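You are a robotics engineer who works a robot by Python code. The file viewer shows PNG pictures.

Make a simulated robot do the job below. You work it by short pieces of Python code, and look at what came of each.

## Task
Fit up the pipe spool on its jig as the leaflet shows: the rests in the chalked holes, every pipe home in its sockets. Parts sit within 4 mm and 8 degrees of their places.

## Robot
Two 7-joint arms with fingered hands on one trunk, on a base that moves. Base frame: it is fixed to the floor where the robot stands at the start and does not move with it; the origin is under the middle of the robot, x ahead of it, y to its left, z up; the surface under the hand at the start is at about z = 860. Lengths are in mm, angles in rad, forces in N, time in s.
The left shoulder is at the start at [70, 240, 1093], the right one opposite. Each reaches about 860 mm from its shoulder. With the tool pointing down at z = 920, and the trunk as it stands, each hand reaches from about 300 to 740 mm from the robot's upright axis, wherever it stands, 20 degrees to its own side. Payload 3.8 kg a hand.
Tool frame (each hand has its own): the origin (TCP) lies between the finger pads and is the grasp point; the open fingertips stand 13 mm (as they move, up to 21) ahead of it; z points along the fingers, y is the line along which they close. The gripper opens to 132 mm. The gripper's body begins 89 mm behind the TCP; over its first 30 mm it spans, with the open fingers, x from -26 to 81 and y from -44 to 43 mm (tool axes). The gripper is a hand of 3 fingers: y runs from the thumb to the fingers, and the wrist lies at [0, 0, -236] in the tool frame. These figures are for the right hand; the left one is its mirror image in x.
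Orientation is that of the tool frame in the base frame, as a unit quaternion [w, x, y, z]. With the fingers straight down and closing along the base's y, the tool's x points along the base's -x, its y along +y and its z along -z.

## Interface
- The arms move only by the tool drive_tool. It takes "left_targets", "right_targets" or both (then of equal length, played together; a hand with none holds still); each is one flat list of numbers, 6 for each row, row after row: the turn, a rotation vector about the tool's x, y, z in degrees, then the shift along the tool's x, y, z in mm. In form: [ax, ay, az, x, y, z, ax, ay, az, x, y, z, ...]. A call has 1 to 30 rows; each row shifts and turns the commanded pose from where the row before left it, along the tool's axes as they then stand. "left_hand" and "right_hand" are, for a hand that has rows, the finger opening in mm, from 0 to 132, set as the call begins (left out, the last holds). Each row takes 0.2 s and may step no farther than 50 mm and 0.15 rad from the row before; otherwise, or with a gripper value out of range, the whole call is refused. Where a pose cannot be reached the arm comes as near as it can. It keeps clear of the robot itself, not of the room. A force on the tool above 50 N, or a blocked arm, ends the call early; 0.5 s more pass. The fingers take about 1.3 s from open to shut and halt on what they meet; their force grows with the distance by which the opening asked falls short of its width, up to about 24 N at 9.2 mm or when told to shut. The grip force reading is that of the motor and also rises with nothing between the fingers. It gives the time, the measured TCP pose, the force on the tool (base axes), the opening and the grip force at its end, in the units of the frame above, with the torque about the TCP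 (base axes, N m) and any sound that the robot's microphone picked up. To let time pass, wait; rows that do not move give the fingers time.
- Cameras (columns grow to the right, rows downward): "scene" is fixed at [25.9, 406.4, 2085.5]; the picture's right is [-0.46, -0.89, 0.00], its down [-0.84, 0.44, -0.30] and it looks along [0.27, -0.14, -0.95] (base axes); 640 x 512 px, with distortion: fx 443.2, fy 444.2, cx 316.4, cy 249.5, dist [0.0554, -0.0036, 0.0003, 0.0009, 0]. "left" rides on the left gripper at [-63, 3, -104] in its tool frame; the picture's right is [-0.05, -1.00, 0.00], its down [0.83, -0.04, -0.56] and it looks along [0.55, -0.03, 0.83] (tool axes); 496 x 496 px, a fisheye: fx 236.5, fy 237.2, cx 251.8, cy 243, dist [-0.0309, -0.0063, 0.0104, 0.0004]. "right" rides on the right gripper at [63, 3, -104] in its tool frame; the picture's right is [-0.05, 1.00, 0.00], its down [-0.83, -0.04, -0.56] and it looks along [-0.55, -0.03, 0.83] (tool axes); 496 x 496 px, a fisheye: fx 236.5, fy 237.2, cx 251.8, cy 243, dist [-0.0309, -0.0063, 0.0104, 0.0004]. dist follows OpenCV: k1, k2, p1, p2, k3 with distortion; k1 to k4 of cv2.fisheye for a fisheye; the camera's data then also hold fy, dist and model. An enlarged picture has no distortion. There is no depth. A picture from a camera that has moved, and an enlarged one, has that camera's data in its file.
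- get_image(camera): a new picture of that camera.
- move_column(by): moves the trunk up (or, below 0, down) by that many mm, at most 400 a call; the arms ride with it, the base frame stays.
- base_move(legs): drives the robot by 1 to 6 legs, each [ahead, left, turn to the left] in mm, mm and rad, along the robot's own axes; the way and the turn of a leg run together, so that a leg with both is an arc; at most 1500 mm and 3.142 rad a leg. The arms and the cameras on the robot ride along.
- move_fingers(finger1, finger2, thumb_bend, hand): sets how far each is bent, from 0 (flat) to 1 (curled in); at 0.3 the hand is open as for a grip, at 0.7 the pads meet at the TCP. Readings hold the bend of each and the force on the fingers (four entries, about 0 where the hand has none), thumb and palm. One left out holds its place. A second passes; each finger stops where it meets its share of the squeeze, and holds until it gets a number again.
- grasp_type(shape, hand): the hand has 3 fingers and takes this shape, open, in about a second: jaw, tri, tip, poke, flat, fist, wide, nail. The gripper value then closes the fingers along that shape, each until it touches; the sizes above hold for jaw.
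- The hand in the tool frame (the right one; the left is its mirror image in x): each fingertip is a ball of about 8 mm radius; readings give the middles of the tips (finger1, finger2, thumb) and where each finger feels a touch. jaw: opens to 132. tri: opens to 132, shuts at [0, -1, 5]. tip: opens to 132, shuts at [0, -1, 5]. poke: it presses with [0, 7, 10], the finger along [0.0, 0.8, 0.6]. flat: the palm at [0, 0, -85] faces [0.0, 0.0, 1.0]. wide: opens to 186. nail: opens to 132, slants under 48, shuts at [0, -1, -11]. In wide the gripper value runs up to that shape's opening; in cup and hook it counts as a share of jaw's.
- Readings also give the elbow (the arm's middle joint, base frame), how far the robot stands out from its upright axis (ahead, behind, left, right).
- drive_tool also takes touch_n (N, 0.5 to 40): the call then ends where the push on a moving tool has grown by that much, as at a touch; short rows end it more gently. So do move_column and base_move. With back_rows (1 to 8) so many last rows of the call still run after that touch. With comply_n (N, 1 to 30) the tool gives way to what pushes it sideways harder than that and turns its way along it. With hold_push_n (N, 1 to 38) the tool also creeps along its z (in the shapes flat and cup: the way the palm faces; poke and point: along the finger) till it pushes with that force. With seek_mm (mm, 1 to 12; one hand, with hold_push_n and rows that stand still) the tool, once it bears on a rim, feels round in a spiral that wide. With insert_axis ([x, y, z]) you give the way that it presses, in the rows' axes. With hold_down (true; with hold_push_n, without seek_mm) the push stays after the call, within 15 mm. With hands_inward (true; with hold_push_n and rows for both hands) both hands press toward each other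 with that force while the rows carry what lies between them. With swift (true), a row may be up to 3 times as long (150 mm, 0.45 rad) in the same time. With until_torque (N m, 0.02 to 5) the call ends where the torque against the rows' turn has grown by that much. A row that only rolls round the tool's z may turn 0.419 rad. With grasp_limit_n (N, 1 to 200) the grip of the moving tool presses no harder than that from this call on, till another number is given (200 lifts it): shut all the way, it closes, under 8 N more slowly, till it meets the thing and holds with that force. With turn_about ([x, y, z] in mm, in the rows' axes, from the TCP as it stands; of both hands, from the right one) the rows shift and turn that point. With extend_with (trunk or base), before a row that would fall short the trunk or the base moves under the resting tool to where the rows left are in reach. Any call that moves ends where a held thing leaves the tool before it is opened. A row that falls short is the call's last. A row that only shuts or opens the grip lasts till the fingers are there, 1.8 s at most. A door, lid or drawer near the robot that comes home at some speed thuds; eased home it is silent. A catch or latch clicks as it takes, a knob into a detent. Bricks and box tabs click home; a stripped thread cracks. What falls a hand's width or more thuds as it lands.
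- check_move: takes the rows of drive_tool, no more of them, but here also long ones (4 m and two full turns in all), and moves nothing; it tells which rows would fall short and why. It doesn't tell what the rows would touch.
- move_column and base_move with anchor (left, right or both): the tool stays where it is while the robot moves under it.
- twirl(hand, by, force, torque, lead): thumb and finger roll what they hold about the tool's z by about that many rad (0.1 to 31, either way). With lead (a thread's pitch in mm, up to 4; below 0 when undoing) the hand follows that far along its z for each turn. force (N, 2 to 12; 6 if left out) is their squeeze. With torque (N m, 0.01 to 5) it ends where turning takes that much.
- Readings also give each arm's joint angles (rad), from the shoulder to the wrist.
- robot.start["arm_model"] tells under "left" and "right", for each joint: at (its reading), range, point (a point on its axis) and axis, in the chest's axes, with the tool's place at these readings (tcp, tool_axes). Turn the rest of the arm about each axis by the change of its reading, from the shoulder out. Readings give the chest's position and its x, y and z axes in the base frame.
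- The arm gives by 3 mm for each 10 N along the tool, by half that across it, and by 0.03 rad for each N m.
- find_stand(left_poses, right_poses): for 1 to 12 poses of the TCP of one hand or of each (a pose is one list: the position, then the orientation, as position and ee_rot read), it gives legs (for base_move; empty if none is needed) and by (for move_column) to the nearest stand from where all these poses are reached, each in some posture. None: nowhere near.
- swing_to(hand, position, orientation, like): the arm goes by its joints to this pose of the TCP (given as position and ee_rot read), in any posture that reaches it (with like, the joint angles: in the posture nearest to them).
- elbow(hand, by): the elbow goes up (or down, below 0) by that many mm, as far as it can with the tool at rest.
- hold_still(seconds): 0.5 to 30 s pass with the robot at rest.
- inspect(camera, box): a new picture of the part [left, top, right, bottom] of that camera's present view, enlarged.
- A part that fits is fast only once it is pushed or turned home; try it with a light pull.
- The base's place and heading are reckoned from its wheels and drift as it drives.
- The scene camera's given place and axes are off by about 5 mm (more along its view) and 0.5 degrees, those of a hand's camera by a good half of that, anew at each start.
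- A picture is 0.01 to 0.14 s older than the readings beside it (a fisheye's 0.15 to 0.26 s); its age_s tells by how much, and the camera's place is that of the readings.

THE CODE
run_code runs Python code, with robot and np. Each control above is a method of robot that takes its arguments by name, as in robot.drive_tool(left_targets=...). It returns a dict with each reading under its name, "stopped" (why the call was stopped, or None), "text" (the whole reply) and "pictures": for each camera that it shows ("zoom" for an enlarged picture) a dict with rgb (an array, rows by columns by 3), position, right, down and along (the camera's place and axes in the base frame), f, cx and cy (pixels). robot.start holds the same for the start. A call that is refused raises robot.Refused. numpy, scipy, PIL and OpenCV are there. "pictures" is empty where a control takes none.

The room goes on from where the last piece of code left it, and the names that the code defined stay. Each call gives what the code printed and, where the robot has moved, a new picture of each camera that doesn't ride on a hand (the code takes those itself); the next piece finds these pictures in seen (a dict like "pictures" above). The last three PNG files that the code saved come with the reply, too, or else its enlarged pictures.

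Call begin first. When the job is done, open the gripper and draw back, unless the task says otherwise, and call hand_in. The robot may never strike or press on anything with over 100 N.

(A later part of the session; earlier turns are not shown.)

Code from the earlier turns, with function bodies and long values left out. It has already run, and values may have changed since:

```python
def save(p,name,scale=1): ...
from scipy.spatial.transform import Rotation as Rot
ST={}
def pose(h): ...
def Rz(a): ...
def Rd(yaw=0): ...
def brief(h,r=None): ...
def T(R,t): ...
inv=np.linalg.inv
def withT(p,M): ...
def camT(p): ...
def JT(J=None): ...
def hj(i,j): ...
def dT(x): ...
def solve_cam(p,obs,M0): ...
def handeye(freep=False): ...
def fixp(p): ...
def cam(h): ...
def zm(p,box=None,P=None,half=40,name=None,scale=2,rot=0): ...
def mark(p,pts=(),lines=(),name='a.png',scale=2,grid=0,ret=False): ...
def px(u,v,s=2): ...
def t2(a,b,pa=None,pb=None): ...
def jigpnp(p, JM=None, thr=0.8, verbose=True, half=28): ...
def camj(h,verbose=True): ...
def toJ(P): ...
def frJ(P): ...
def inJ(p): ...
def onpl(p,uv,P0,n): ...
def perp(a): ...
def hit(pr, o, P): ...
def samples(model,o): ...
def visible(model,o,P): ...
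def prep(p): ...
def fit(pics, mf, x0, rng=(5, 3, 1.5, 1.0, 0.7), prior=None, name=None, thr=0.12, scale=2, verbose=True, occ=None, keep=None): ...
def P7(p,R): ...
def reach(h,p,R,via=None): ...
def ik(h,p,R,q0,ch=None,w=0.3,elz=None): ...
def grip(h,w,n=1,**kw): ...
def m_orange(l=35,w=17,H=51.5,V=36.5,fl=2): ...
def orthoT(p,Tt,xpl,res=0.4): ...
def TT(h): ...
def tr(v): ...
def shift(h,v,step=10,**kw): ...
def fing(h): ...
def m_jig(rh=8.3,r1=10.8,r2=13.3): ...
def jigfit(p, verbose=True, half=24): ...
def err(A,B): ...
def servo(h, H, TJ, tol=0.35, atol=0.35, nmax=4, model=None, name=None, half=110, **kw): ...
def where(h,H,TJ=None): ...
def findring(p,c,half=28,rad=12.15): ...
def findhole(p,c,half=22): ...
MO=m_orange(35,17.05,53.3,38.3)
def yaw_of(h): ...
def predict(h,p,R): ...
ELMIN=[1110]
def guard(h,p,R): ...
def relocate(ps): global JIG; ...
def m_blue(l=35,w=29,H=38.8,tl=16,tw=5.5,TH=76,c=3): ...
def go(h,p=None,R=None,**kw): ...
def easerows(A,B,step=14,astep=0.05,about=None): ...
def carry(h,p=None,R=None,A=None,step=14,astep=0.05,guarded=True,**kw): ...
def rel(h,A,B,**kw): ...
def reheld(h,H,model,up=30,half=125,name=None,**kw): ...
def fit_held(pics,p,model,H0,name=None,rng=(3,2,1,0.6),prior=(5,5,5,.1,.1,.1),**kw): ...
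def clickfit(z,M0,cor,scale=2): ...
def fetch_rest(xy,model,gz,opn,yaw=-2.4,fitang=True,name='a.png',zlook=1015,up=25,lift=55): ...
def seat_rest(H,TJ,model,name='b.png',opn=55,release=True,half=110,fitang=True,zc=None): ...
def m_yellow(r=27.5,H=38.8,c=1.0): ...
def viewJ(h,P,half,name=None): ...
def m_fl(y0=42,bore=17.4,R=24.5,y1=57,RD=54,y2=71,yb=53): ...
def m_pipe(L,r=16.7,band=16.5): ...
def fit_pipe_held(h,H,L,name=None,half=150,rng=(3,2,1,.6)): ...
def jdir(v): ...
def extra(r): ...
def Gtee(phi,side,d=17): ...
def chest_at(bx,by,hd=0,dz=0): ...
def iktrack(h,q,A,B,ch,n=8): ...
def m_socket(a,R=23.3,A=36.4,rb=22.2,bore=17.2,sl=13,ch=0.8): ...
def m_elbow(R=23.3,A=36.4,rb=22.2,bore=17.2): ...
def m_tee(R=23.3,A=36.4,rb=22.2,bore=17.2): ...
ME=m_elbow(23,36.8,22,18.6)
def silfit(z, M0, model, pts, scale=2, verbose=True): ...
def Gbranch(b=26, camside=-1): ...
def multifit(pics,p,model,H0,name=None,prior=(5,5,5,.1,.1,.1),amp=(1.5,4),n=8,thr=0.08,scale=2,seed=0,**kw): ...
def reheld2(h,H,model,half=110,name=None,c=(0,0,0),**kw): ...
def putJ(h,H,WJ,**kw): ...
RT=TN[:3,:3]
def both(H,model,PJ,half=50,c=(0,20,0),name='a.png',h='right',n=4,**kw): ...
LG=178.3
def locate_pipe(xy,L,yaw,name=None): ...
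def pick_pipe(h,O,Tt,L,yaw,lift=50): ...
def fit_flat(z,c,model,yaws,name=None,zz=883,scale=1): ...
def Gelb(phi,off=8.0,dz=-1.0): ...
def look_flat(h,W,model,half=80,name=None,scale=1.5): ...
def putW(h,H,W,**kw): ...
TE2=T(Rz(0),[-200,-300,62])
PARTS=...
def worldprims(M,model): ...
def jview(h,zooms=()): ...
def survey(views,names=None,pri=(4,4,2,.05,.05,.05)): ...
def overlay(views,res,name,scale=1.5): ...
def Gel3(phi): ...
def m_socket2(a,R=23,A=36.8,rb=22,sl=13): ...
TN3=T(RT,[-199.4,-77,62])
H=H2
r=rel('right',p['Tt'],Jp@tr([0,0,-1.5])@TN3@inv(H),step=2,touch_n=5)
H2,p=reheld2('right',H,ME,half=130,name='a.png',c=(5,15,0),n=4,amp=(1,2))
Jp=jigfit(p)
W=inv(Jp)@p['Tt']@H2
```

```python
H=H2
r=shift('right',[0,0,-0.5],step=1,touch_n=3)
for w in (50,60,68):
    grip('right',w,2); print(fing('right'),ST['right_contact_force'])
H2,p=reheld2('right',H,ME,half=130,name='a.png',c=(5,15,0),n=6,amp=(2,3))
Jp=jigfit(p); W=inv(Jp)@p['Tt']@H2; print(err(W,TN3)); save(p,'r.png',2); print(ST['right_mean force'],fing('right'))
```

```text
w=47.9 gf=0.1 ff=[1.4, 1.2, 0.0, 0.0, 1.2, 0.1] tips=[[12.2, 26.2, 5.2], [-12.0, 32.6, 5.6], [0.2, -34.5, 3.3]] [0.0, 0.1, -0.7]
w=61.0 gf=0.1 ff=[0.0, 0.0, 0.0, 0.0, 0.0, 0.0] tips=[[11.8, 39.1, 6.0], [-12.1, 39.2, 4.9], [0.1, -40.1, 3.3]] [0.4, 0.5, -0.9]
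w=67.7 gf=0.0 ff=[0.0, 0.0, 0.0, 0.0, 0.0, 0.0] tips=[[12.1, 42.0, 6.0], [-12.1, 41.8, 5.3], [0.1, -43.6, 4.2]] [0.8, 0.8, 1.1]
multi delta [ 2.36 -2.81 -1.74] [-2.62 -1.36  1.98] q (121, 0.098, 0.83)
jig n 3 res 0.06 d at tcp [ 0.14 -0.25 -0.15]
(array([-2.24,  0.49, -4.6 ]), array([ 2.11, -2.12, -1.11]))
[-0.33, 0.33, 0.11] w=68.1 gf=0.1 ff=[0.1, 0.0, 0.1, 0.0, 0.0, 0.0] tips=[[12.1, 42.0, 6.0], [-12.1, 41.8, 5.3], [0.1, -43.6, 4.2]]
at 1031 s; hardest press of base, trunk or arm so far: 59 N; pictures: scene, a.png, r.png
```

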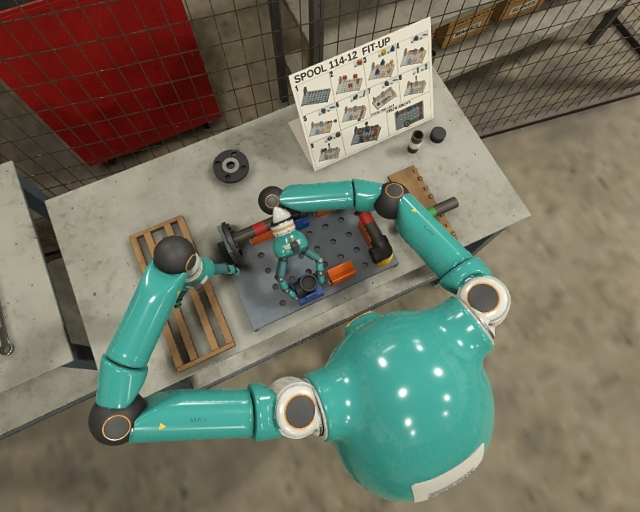

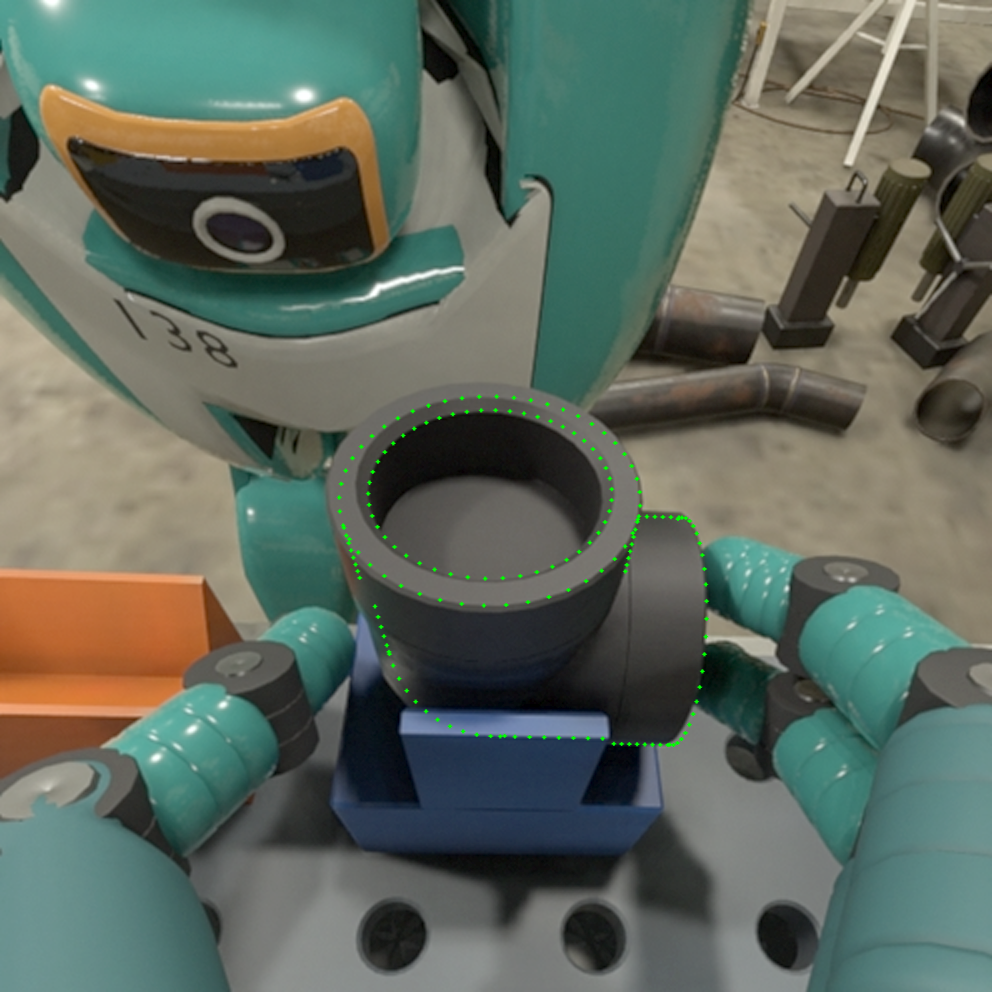

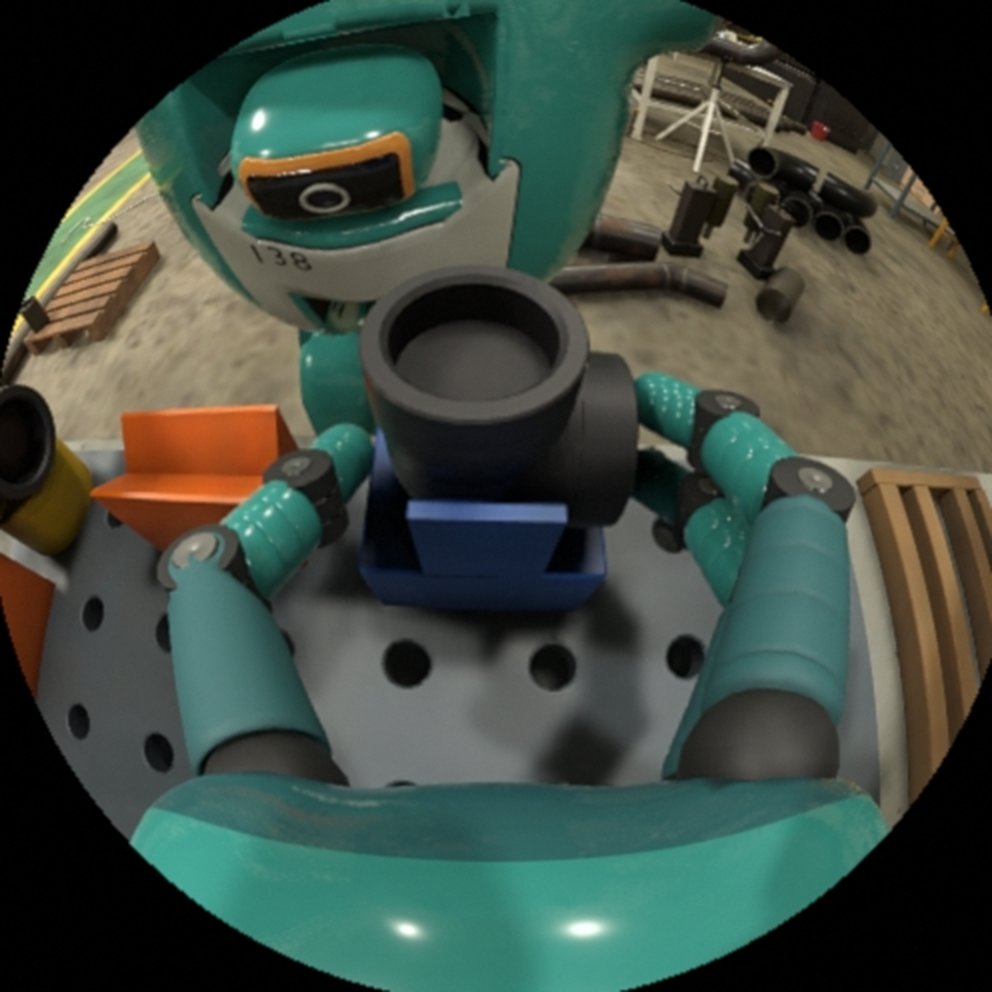

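```python
grip('right',86,2); print(fing('right'),ST['right_contact_force'])
r=shift('right',[0,0,75],step=6,touch_n=4); print(brief('right',r),ST['right_elbow'])
p=cam('right'); save(p,'r.png',1.5)
print(ST['right_joint angles'],ST['left_joint angles'],ST['chest position'],ST['robot x, y, heading'])
```

```text
w=83.2 gf=0.1 ff=[0.0, 0.0, 0.2, 0.0, 0.0, 0.1] tips=[[11.4, 51.3, 5.7], [-12.0, 50.1, 4.8], [0.1, -51.8, 3.6]] [0.5, -0.2, -0.4]
right p=[ 268.8  310.3 1026.4] z=[-0.89  0.06 -0.46] yaw=-0.9 F=[0.4, 0.4, 0.6] T=[0.02, 0.02, 0.02] w=83.2 gf=0.1 [343.5, 30.8, 1098.4]
[1.918, 0.38, -1.122, 1.187, 2.564, -1.897, -0.134] [2.274, 1.644, -1.347, 1.995, -1.086, 1.801, -0.665] [-24.1, 227.5, 1103.0] [-59.2, 226.8, -0.0]
at 1036 s; hardest press of base, trunk or arm so far: 59 N; pictures: scene, r.png
```

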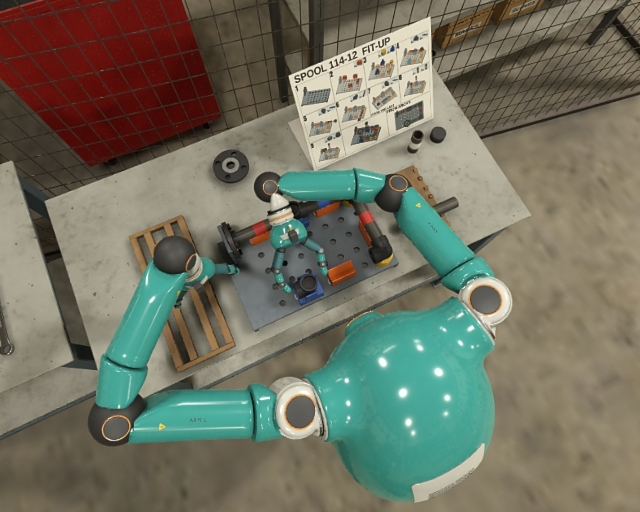

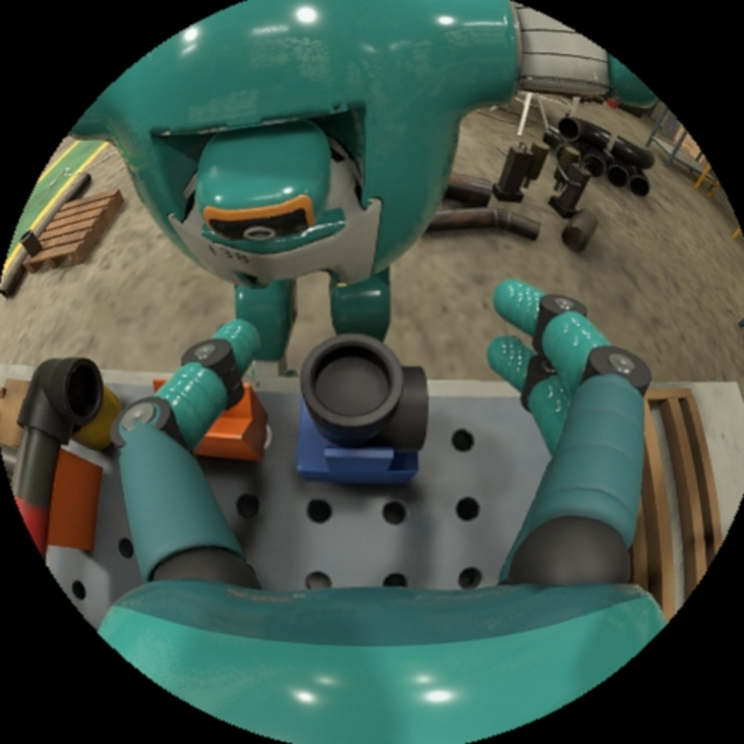

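```python
ELMIN[0]=1060
r=go('right',[300,250,1080],T(Rot.from_rotvec(0.5*Rot.from_matrix(Rd(10)@pose('right')[1].T).as_rotvec()).as_matrix()@pose('right')[1],[0,0,0])[:3,:3],step=25); print(brief('right',r),ST['right_elbow'],ST['right_joint angles'])
r=go('right',[335,120,1080],Rd(30),step=25); print(brief('right',r),ST['right_elbow'],ST['right_joint angles'])
ELMIN[0]=1100
r=go('right',[325,-60,1060],Rd(87.7),step=25); print(brief('right',r),ST['right_elbow'],ST['right_joint angles'])
p=cam('right'); save(p,'r.png',1.5)
```

```text
right p=[ 300.7  251.  1079.6] z=[-0.52  0.02 -0.86] yaw=5.2 F=[-0.8, 0.2, 0.6] T=[-0.01, -0.01, 0.0] w=83.2 gf=0.0 [335.0, -26.7, 1195.5] [2.164, 0.634, -1.103, 1.466, 2.351, -1.888, -0.148]
right p=[ 335.9  117.9 1079.6] z=[-0.  0. -1.] yaw=30.0 F=[0.3, -0.2, 0.2] T=[0.02, 0.03, -0.01] w=83.2 gf=0.0 [273.8, -166.4, 1239.3] [2.265, 1.119, -1.154, 1.969, 2.087, -1.775, -0.651]
right p=[ 324.3  -58.9 1060.8] z=[ 0.01 -0.   -1.  ] yaw=87.9 F=[-0.4, 0.3, 0.1] T=[-0.01, -0.02, 0.0] w=83.2 gf=0.0 [153.6, -289.1, 1204.4] [1.958, 1.653, -0.967, 2.108, 2.059, -1.84, -2.082]
at 1042 s; hardest press of base, trunk or arm so far: 59 N; pictures: scene, r.png
```

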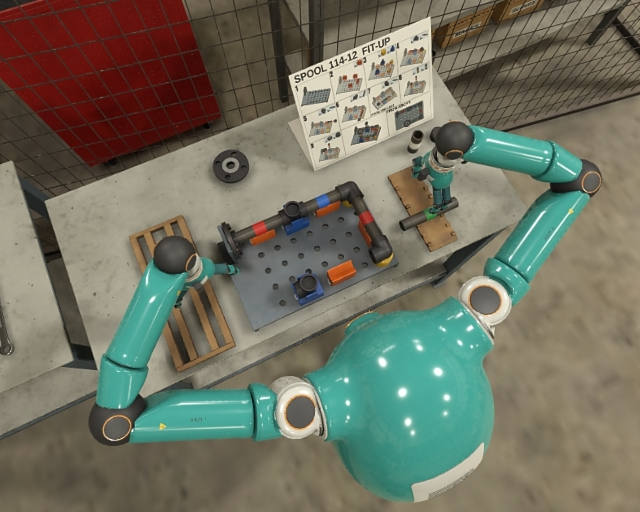

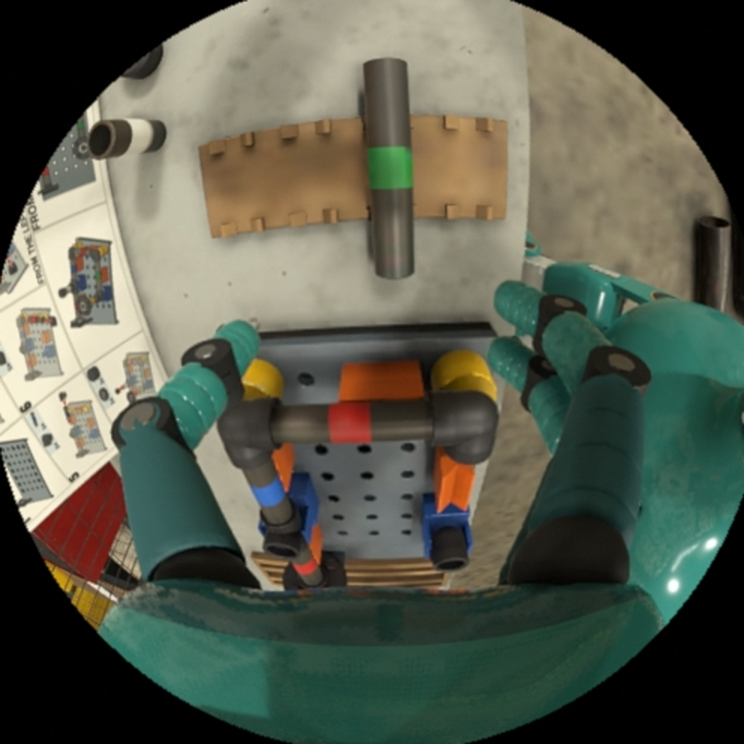

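```python
xg,pg=locate_pipe([309,-110],LG,87.7,name='a.png'); print(xg)
print(ST["left joints allow a turn about the tool's z of"])
PE=frJ([-200,-78,62]); print(PE)
q=np.array(ST['left_joint angles'])
for yaw in (-47,-92,-47,-2,43,88):
    q,e,el=ik('left',PE+[0,0,60],Rd(yaw),q); print(yaw,q.round(2),np.round(e,2),el.round())
print(robot.start['arm_model']['left'])
```

```text
[1.717, 1.874, -1.04, 2.246, 1.939, -1.583, -2.269] [89.0, -307.6, 1198.1]
fit [308.85, -110.23, 884.2, 87.73] n [181] med 0.221 in 0.59
[ 308.85 -110.23  884.2    87.73]
[2.269, -3.665]
[264.43 302.99 954.3 ]
-47 [ 2.31  1.06 -1.29  2.25 -1.08  1.52 -0.68] 0.0 [ 279.  602. 1252.]
-92 [ 2.22  1.03 -1.18  2.25 -1.11  1.59 -1.43] 0.0 [ 291.  600. 1230.]
-47 [ 2.32  1.06 -1.29  2.25 -1.08  1.52 -0.68] 0.0 [ 279.  602. 1252.]
-2 [ 2.42  1.08 -1.41  2.26 -1.05  1.44  0.06] 0.0 [ 267.  601. 1274.]
43 [ 2.53  1.08 -1.54  2.26 -1.01  1.37  0.8 ] 0.0 [ 254.  598. 1296.]
88 [ 2.65  1.08 -1.68  2.26 -0.97  1.28  1.53] 0.0 [ 238.  593. 1318.]
{'at': [0.9451, 2.10661, 0.26948, 1.99369, -0.71803, 1.99247, -0.74665], 'range': [[-1.15192, 2.96706], [-0.40143, 2.56563], [-2.56563, 2.56563], [0.03491, 2.51327], [-2.86234, 2.86234], [-2.00713, 2.00713], [-3.00197, 3.00197]], 'point': [[20.0, 173.9, 0.0], [36.5, 240.4, 8.1], [18.2, 326.3, 48.5], [-14.0, 516.9, 168.7], [23.4, 473.0, 250.0], [104.6, 337.4, 376.4], [126.8, 337.4, 326.1]], 'axis': [[0.0, -0.9553, -0.2955], [0.5857, -0.2395, 0.7743], [0.1894, -0.8885, -0.4181], [0.9155, 0.3136, -0.2518], [-0.4013, 0.6702, -0.6244], [0.6716, 0.6788, 0.2969], [-0.4039, -0.0004, 0.9148]], 'slides': [False, False, False, False, False, False, False], 'tcp': [200.1, 337.5, 160.2], 'tool_axes': [[-0.9148, 0.0005, -0.4039], [0.0003, 1.0, 0.0006], [0.4039, 0.0004, -0.9148]]}
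at 1044 s; hardest press of base, trunk or arm so far: 59 N; pictures: scene, a.png
```

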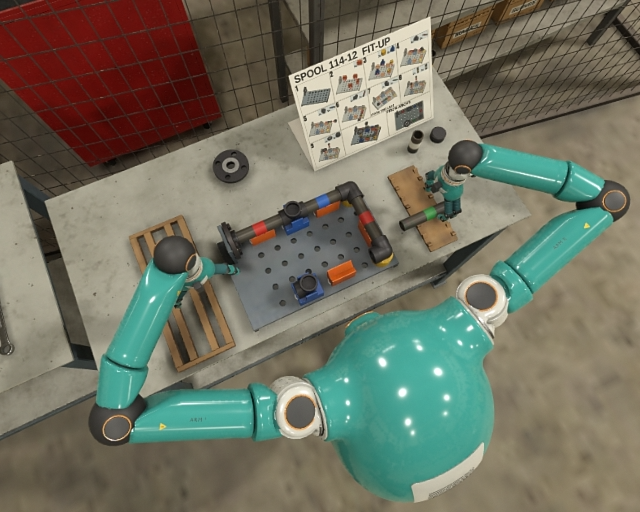

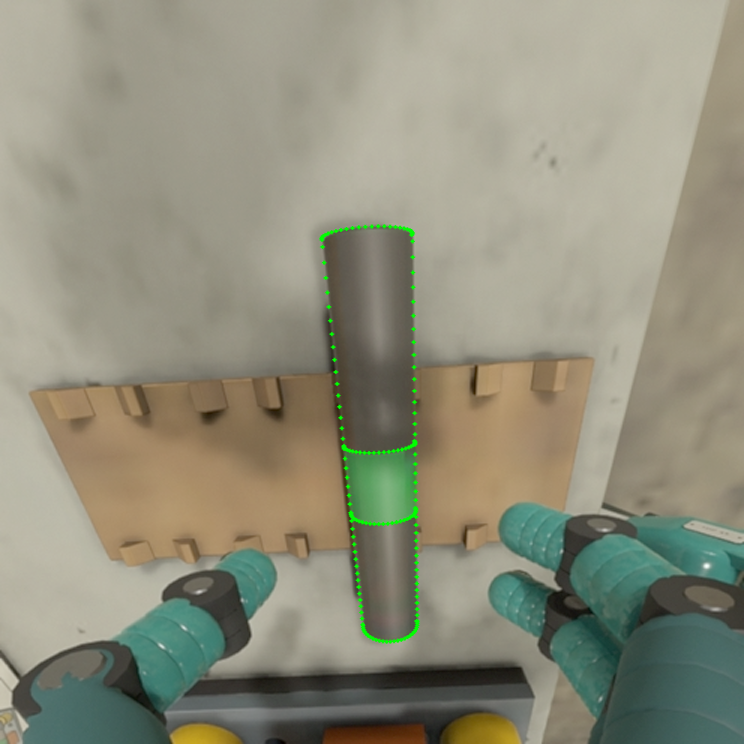

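```python
r=go('right',[320,-100,1020],step=20)
r=go('left',[290,400,1085],Rd(-50),hand=80,step=25); print(brief('left',r),ST['left_elbow'],ST['left_joint angles'])
r=go('left',[264.5,303,1045],Rd(-92.2),step=20); print(brief('left',r),ST['left_elbow'],ST['left_joint angles'])
p=cam('left'); Jp=jigfit(p); W0=T(RT,[-199.6,-78,62]); z=zm(p,P=(Jp@W0@[5,15,0,1])[:3],half=70)
W=multifit([z],{'Tt':Jp},ME,W0,name='a.png',n=8,amp=(1.5,3),prior=(3,3,3,.1,.1,.1)); print(err(W,W0)); save(p,'l.png',1.5)
```

```text
left p=[ 291.4  398.3 1084.1] z=[ 0.  0. -1.] yaw=-50.0 F=[-0.4, 0.2, 0.7] T=[0.03, -0.01, 0.0] w=80.1 gf=0.1 [210.9, 682.2, 1260.4] [2.307, 1.367, -1.203, 2.169, -0.96, 1.73, -1.051]
left p=[ 263.2  304.6 1045.7] z=[-0.  0. -1.] yaw=-92.1 F=[0.2, 0.4, 0.1] T=[-0.03, -0.02, -0.03] w=80.3 gf=0.1 [280.0, 602.2, 1251.4] [2.285, 1.051, -1.171, 2.208, -1.028, 1.623, -1.466]
jig n 11 res 0.1 d at tcp [-1.08  0.31  0.65]
multi delta [-0.01 -0.37 -1.35] [-0.04 -0.18  0.07] q (172, 0.09, 0.95)
(array([-1.35, -0.01, -0.37]), array([ 0.07, -0.04, -0.18]))
at 1049 s; hardest press of base, trunk or arm so far: 59 N; pictures: scene, a.png, l.png
```

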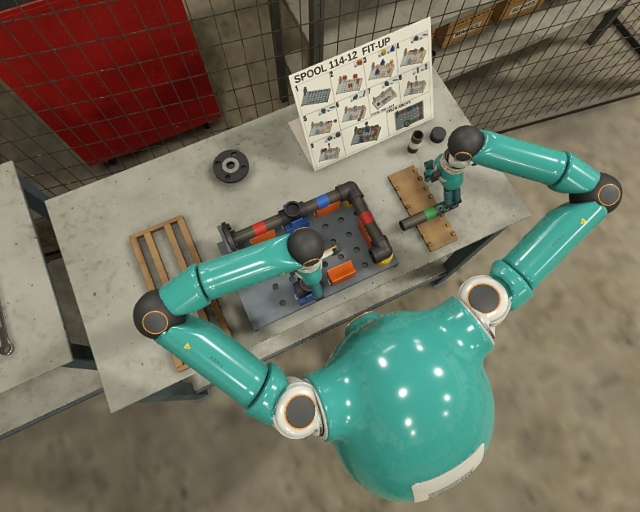

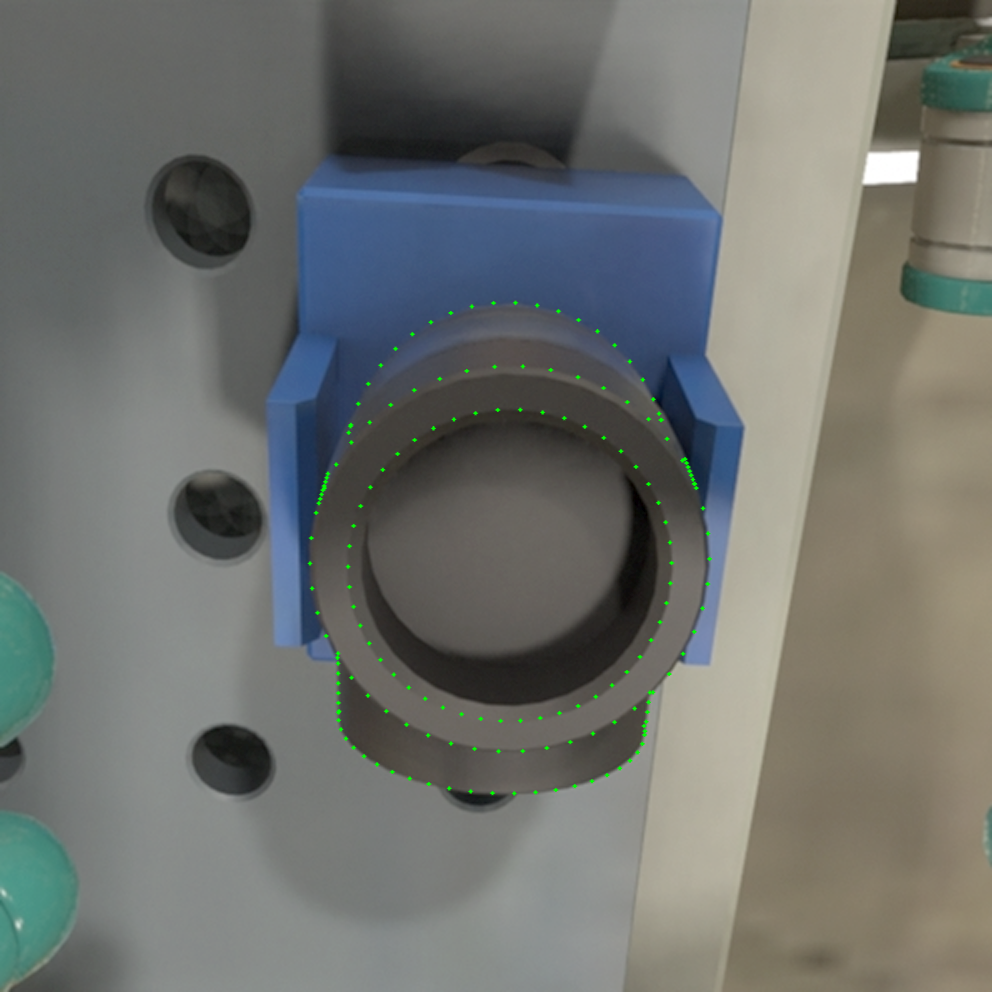

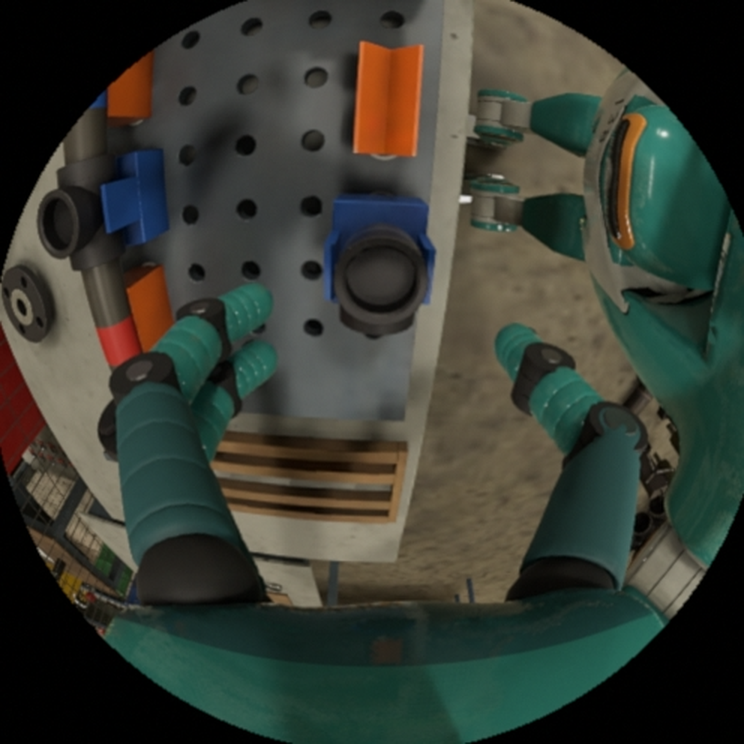

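```python
grip('left',64)
GB=Gbranch(27,1); GB[:3,3]+=[0,0,1.0]*np.array([0,0,0])
Gt=Jp@W@GB; print(Gt.round(2))
r=rel('left',p['Tt'],tr([0,0,22])@Gt,step=12); print(brief('left',r))
p=cam('left'); Jp=jigfit(p); z=zm(p,P=(Jp@W@[5,15,0,1])[:3],half=100)
W=multifit([z],{'Tt':Jp},ME,W,name='a.png',n=4,amp=(1,2),prior=(2,2,2,.05,.05,.05)); print(err(W,W0))
Gt=Jp@W@GB
r=rel('left',p['Tt'],Gt,step=3,touch_n=4); print(brief('left',r))
if not r['stopped']:
    grip('left',0,2); print(fing('left'),ST['left_contact_force'])
    H=inv(GB)
    H,p=reheld2('left',H,ME,half=130,name='b.png',c=(5,15,0),n=6,amp=(1,2)); Jp=jigfit(p); W=inv(Jp)@p['Tt']@H; print(err(W,W0)); print(ST['left_mean force'])
```

```text
[[  0.04   1.    -0.   264.36]
 [  1.    -0.04   0.   302.68]
 [  0.    -0.    -1.   984.78]
 [  0.     0.     0.     1.  ]]
left p=[ 264.4  302.1 1008.7] z=[-0.  0. -1.] yaw=-92.6 F=[0.0, 0.2, -0.1] T=[-0.01, -0.01, 0.01] w=63.4 gf=0.1
jig n 7 res 0.11 d at tcp [-1.07  0.27 -0.26]
multi delta [ 0.35 -0.25 -0.08] [ 0.04 -0.32 -0.3 ] q (165, 0.072, 0.93)
(array([-1.43,  0.34, -0.62]), array([-0.23,  0.01, -0.5 ]))
left p=[262.3 302.5 984.5] z=[-0. -0. -1.] yaw=-92.5 F=[0.3, -0.2, 0.8] T=[0.0, 0.0, 0.01] w=63.4 gf=0.0
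w=41.1 gf=24.0 ff=[11.3, 11.0, 0.1, 0.0, 22.0, 0.0] tips=[[-12.4, 29.6, 4.5], [11.9, 29.4, 4.9], [-0.2, -28.0, 4.1]] [0.6, -0.2, -0.4]
multi delta [0.28 0.8  0.44] [ 1.09 -0.9  -1.09] q (133, 0.096, 0.89)
jig n 7 res 0.12 d at tcp [-0.11  0.06  0.48]
(array([-0.78,  0.28,  0.19]), array([-1.22,  1.2 , -1.3 ]))
[-0.17, 0.41, 0.01]
at 1056 s; hardest press of base, trunk or arm so far: 59 N; pictures: scene, a.png, b.png
```

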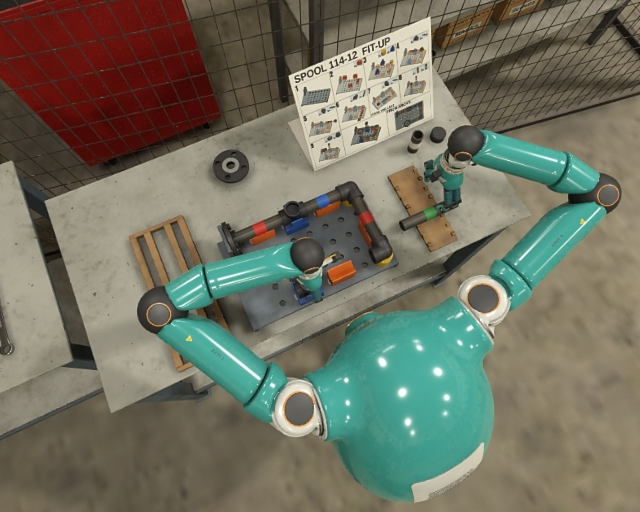

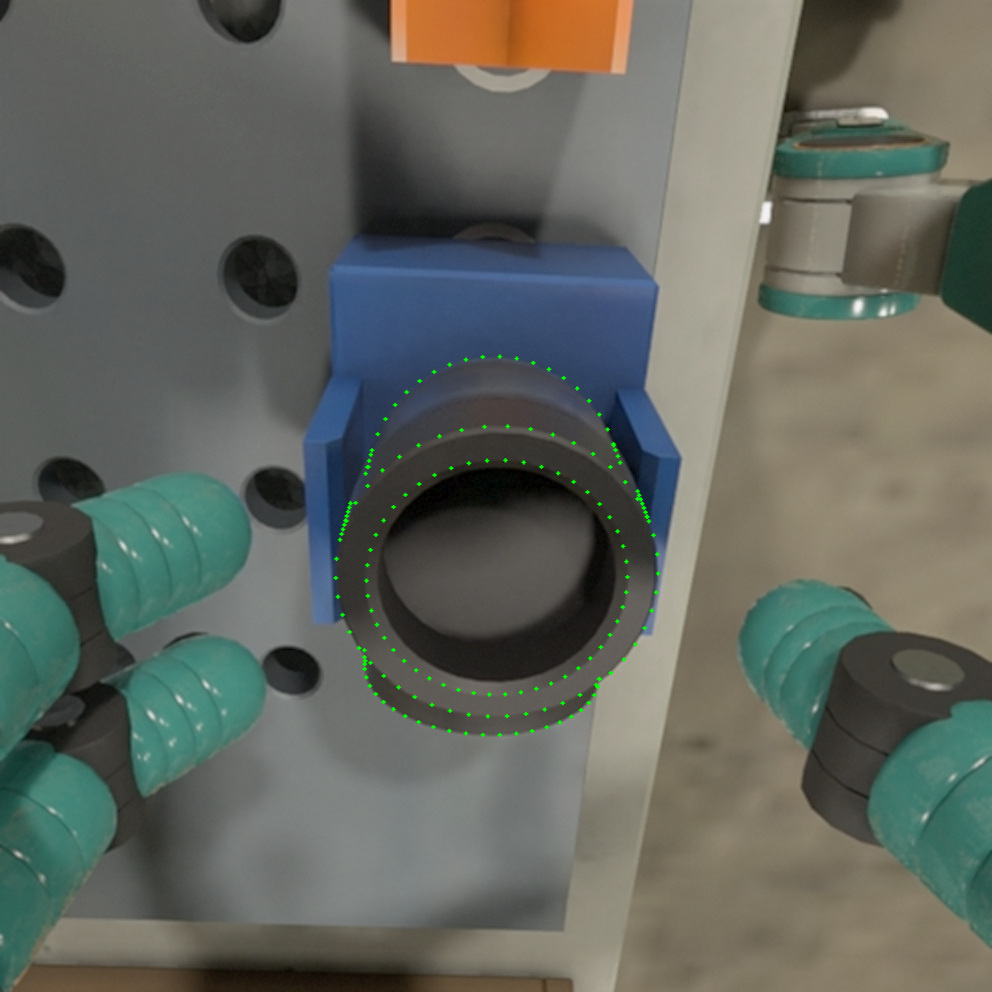

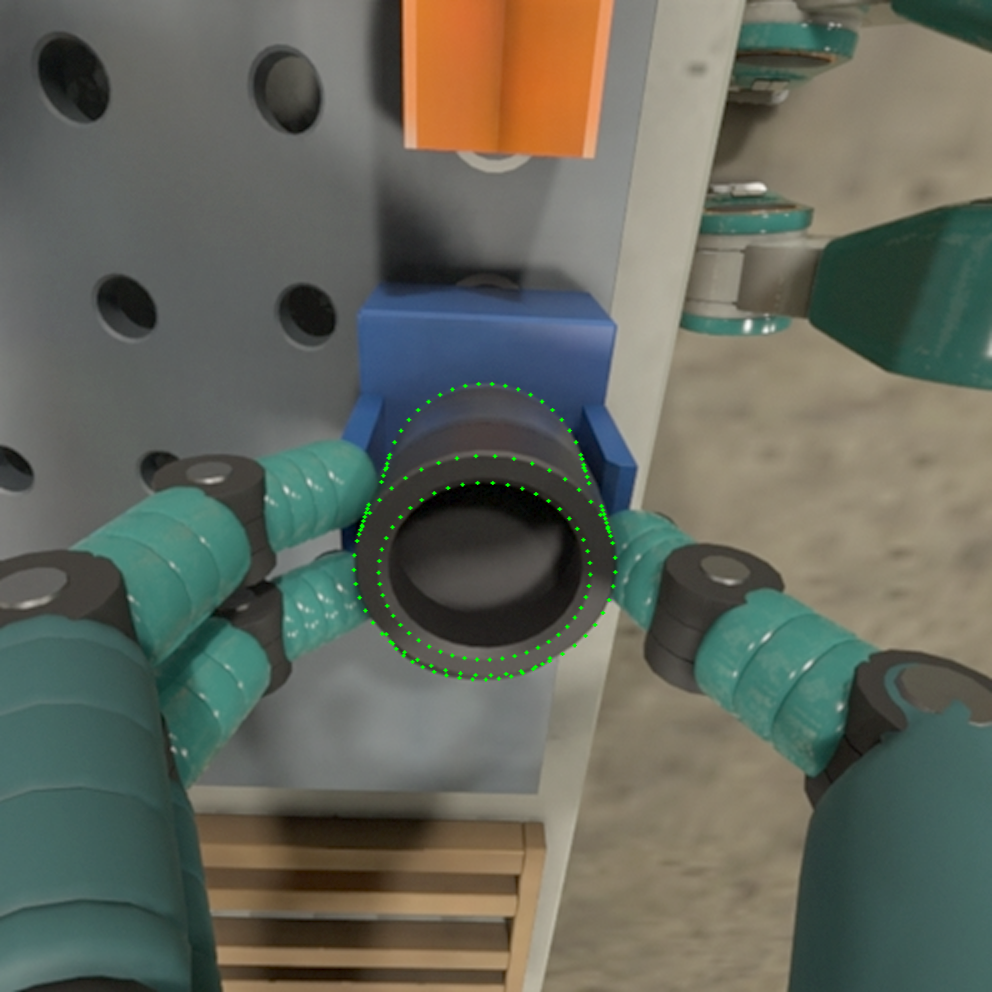

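```python
H3=H.copy()
# keep the yaw from the fit before closing
Wc=inv(Jp)@p['Tt']@H3; a=err(Wc,W0)[1]; H3=inv(p['Tt'])@Jp@T(Rz(-0.4-a[2])@Wc[:3,:3],Wc[:3,3])
r=carry('left',pose('left')[0]+[0,0,48],step=5); print(brief('left',r))
RE3=Rz(180)@RT
PP=frJ([-145,10,62+48+31.5])
r=carry('left',PP,Rd(-32),step=10,astep=0.07); print(brief('left',r))
r=carry('left',PP+[0,0,-45],Rd(28),step=10,astep=0.07); print(brief('left',r))
r=carry('left',PP+[0,0,-70],Rd(87.8),step=10,astep=0.07); print(brief('left',r),ST['left_joint angles'],ST['left_elbow'])
r=shift('left',[0,0,-20],step=2,touch_n=3); print(brief('left',r))
Hn,p=reheld2('left',H3,ME,half=130,name='b.png',c=(5,15,0),n=4,amp=(1,2)); Jp=jigfit(p); W=inv(Jp)@p['Tt']@Hn; print(err(W,T(RE3,[-145,10,23]))); print(ST['left_mean force'],fing('left'))
```

```text
left p=[ 263.9  302.2 1033.9] z=[-0. -0. -1.] yaw=-92.5 F=[0.2, 0.2, -3.7] T=[-0.03, 0.02, -0.02] w=41.1 gf=24.0
left p=[ 323.4  390.1 1033.2] z=[ 0.  0. -1.] yaw=-31.9 F=[-0.4, 0.1, -4.5] T=[-0.01, -0.02, -0.04] w=41.5 gf=24.0
left p=[322.5 389.3 988.2] z=[ 0. -0. -1.] yaw=27.9 F=[0.5, 0.2, -3.8] T=[0.05, -0.03, -0.01] w=40.5 gf=23.9
left p=[322.1 388.3 963.8] z=[-0.    0.01 -1.  ] yaw=87.9 F=[-0.1, 0.1, -4.8] T=[0.0, 0.0, 0.0] w=40.5 gf=24.2 [2.323, 1.314, -1.62, 2.251, -1.208, 1.386, 1.319] [230.8, 668.0, 1247.7]
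left p=[322.7 388.5 945.2] z=[-0.    0.01 -1.  ] yaw=87.7 F=[0.1, -0.3, -2.6] T=[-0.03, 0.0, 0.05] w=40.5 gf=24.0 STOP: stopped in row 10 (left hand): the force on the tool changed by as much as was asked; the commanded pose now lies on the row's line, as far along as the tool got
multi delta [ 0.05 -0.22 -0.3 ] [-0.66 -1.22  1.57] q (130, 0.06, 0.89)
jig n 13 res 0.07 d at tcp [0.49 0.2  0.15]
(array([ 0.5 , -0.45, -0.95]), array([-0.09, -0.32, -1.22]))
[0.18, -0.13, -2.5] w=40.5 gf=24.0 ff=[11.4, 11.1, 0.0, 0.0, 21.7, 0.1] tips=[[-12.4, 29.6, 4.5], [12.1, 27.6, 4.7], [-0.2, -28.0, 4.1]]
at 1074 s; hardest press of base, trunk or arm so far: 59 N; pictures: scene, b.png
```

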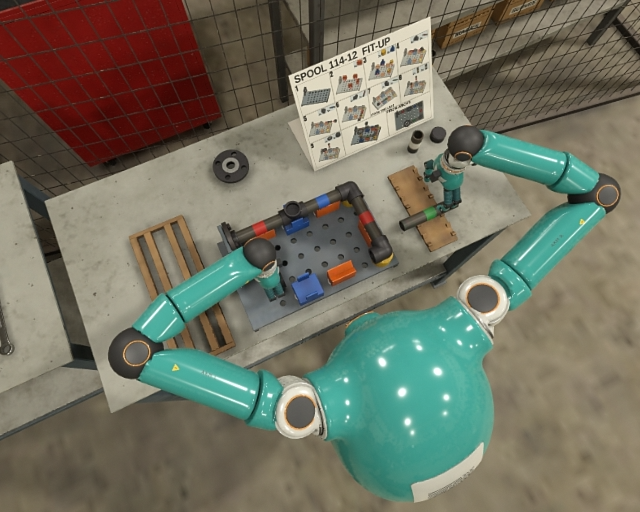

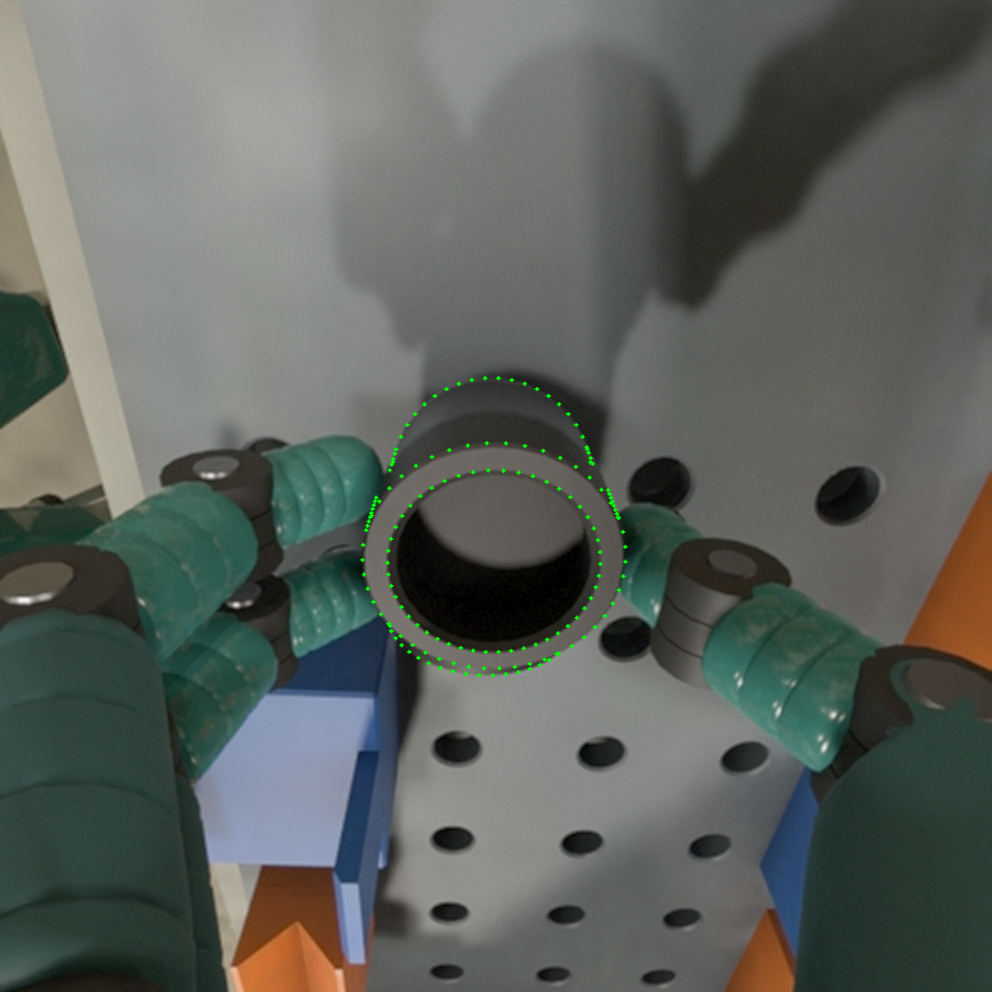

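```python
HL=Hn.copy()
xg,pg=locate_pipe([309,-110],LG,87.7); print(xg)
Hg=pick_pipe('right',xg,pg['Tt'],LG,xg[3])
Hg,p=fit_pipe_held('right',Hg,LG,name='a.png'); print(Hg.round(3)); print(ST['right_mean force'],ST['right_wrist_torque'],ST['left_mean force'])
```

```text
[1.763, 1.88, -1.079, 2.244, 1.941, -1.587, -2.272] [88.6, -307.8, 1197.3]
fit [308.7, -109.47, 884.24, 87.75] n [180] med 0.201 in 0.66
[ 308.7  -109.47  884.24   87.75]
fit [309.32, -108.79, 883.49, 87.75] n [170] med 0.15 in 0.75
right p=[ 309.3 -108.1  883.7] z=[ 0. -0. -1.] yaw=87.7 F=[-0.4, -0.2, -0.2] T=[0.01, -0.01, -0.01] w=44.5 gf=0.0
w=26.9 gf=24.1 ff=[11.5, 9.9, 0.0, 0.1, 21.1, 0.0] tips=[[11.6, 21.1, 4.7], [-12.0, 22.0, 5.1], [-0.7, -20.5, 3.8]]
right p=[ 310.3 -107.8  934. ] z=[ 0. -0. -1.] yaw=87.7 F=[-0.1, 0.7, -3.1] T=[-0.01, -0.03, 0.01] w=26.9 gf=24.1
held delta [-0.81  0.59  4.93] [ 0.   -0.95  0.22] q (294, 0.128, 0.77)
[[-1.    0.    0.02  0.81]
 [ 0.    1.   -0.    0.59]
 [-0.02  0.   -1.   -1.43]
 [ 0.    0.    0.    1.  ]]
[-0.28, -0.08, -3.69] [0.01, -0.06, 0.01] [0.07, 0.4, -2.98]
at 1086 s; hardest press of base, trunk or arm so far: 59 N; pictures: scene, a.png
```

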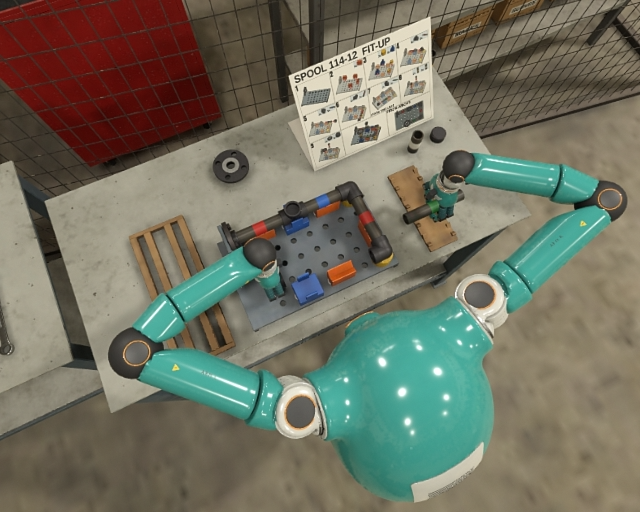

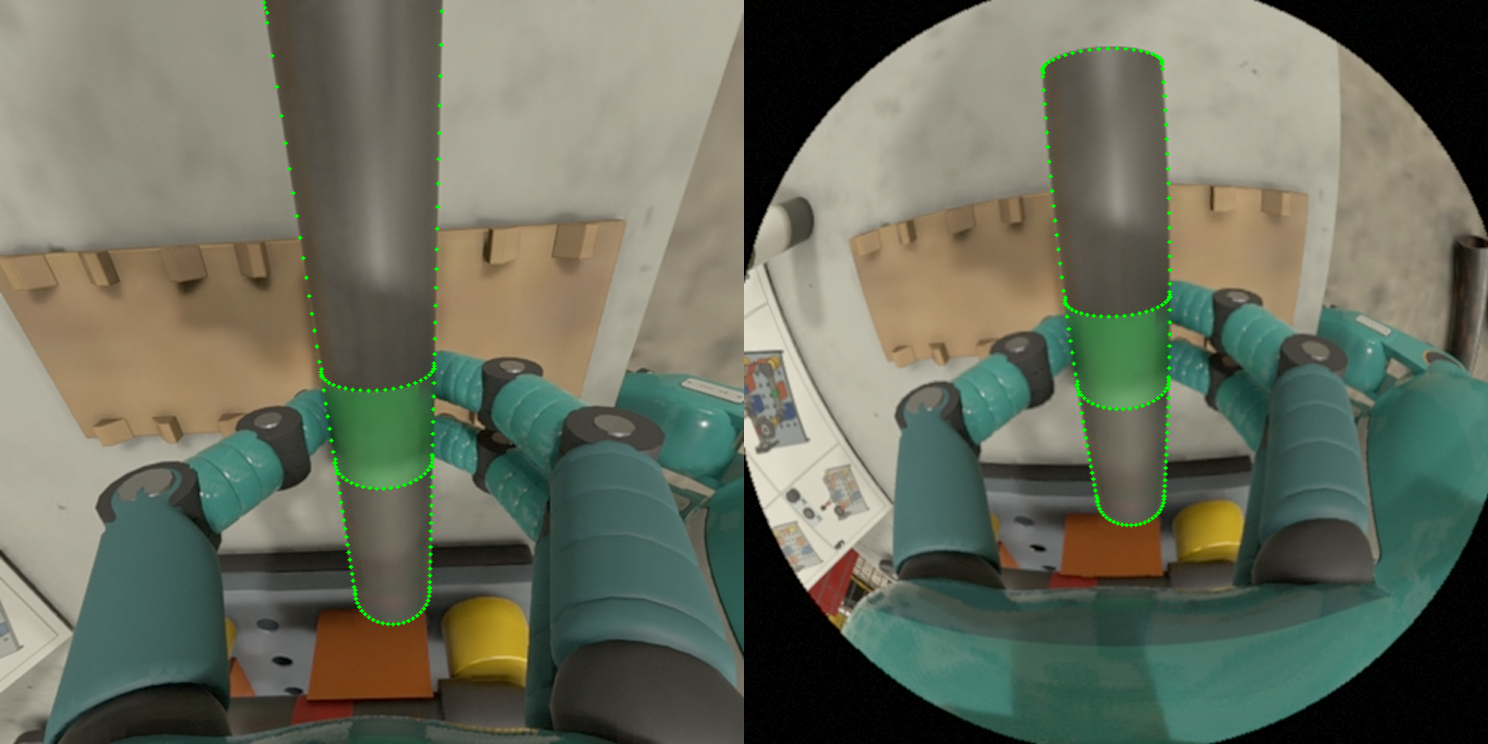

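```python
for m in MO: print(m[0], [np.round(a,1).tolist() if not isinstance(a,dict) else a for a in m[1:]])
print(PARTS['blue'][0].round(2)); print(TE2.round(2))
print(p['Tt'].round(2),TT('right').round(2))
```

```text
hull [[[0.0, 0.0, -1.0, 0.0], [0.0, 0.0, -1.0, 0.0], [-0.0, -1.0, -0.0, -17.0], [-0.0, -1.0, -0.0, -17.0], [-1.0, 0.0, 0.0, -34.7], [-1.0, 0.0, 0.0, -34.7], [-1.0, 0.0, 0.0, -34.7], [-0.0, 1.0, -0.0, -0.0], [-0.0, 1.0, -0.0, -0.0], [1.0, -0.0, -0.0, -34.7], [1.0, -0.0, -0.0, -34.7], [1.0, -0.0, -0.0, -34.7], [0.0, 0.0, 1.0, -52.6], [0.0, 0.0, 1.0, -52.6], [0.0, 0.7, 0.7, -26.8], [0.0, 0.7, 0.7, -26.8]]]
hull [[[-0.0, -0.0, -1.0, -0.0], [-0.0, -0.0, -1.0, -0.0], [0.0, 1.0, 0.0, -17.0], [0.0, 1.0, 0.0, -17.0], [-1.0, -0.0, -0.0, -34.7], [-1.0, -0.0, -0.0, -34.7], [-1.0, -0.0, -0.0, -34.7], [0.0, -1.0, 0.0, -0.0], [0.0, -1.0, 0.0, -0.0], [1.0, 0.0, 0.0, -34.7], [1.0, 0.0, 0.0, -34.7], [1.0, 0.0, 0.0, -34.7], [-0.0, -0.0, 1.0, -52.6], [-0.0, -0.0, 1.0, -52.6], [-0.0, -0.7, 0.7, -26.8], [-0.0, -0.7, 0.7, -26.8]]]
obox [[-35.0, -17.0, 0.0], [35.0, 17.0, 38.3]]
seg [[-35.0, -17.0, 0.0], [-35.0, -17.0, 53.3], 10]
seg [[-35.0, -15.0, 53.3], [-35.0, 0.0, 38.3], 10]
seg [[-35.0, 0.0, 38.3], [-35.0, 15.0, 53.3], 10]
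seg [[-35.0, 17.0, 53.3], [-35.0, 17.0, 0.0], 10]
seg [[-35.0, 17.0, 0.0], [-35.0, -17.0, 0.0], 10]
seg [[35.0, -17.0, 0.0], [35.0, -17.0, 53.3], 10]
seg [[35.0, -15.0, 53.3], [35.0, 0.0, 38.3], 10]
seg [[35.0, 0.0, 38.3], [35.0, 15.0, 53.3], 10]
seg [[35.0, 17.0, 53.3], [35.0, 17.0, 0.0], 10]
seg [[35.0, 17.0, 0.0], [35.0, -17.0, 0.0], 10]
seg [[-35.0, -17.0, 0.0], [35.0, -17.0, 0.0], 20]
seg [[-35.0, -17.0, 53.3], [35.0, -17.0, 53.3], 20]
seg [[-35.0, 0.0, 38.3], [35.0, 0.0, 38.3], 20]
seg [[-35.0, 17.0, 53.3], [35.0, 17.0, 53.3], 20]
seg [[-35.0, 17.0, 0.0], [35.0, 17.0, 0.0], 20]
[[   0.    -1.     0.     0. ]
 [   1.     0.     0.  -212.5]
 [   0.     0.     1.    62. ]
 [   0.     0.     0.     1. ]]
[[   1.    0.    0. -200.]
 [   0.    1.    0. -300.]
 [   0.    0.    1.   62.]
 [   0.    0.    0.    1.]]
[[  -0.04   -1.      0.    309.85]
 [  -1.      0.04   -0.   -108.46]
 [   0.     -0.     -1.    933.35]
 [   0.      0.      0.      1.  ]] [[  -0.04   -1.      0.    310.2 ]
 [  -1.      0.04   -0.   -107.8 ]
 [   0.     -0.     -1.    933.9 ]
 [   0.      0.      0.      1.  ]]
at 1086 s; hardest press of base, trunk or arm so far: 59 N; pictures: none, as the robot has not moved
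```

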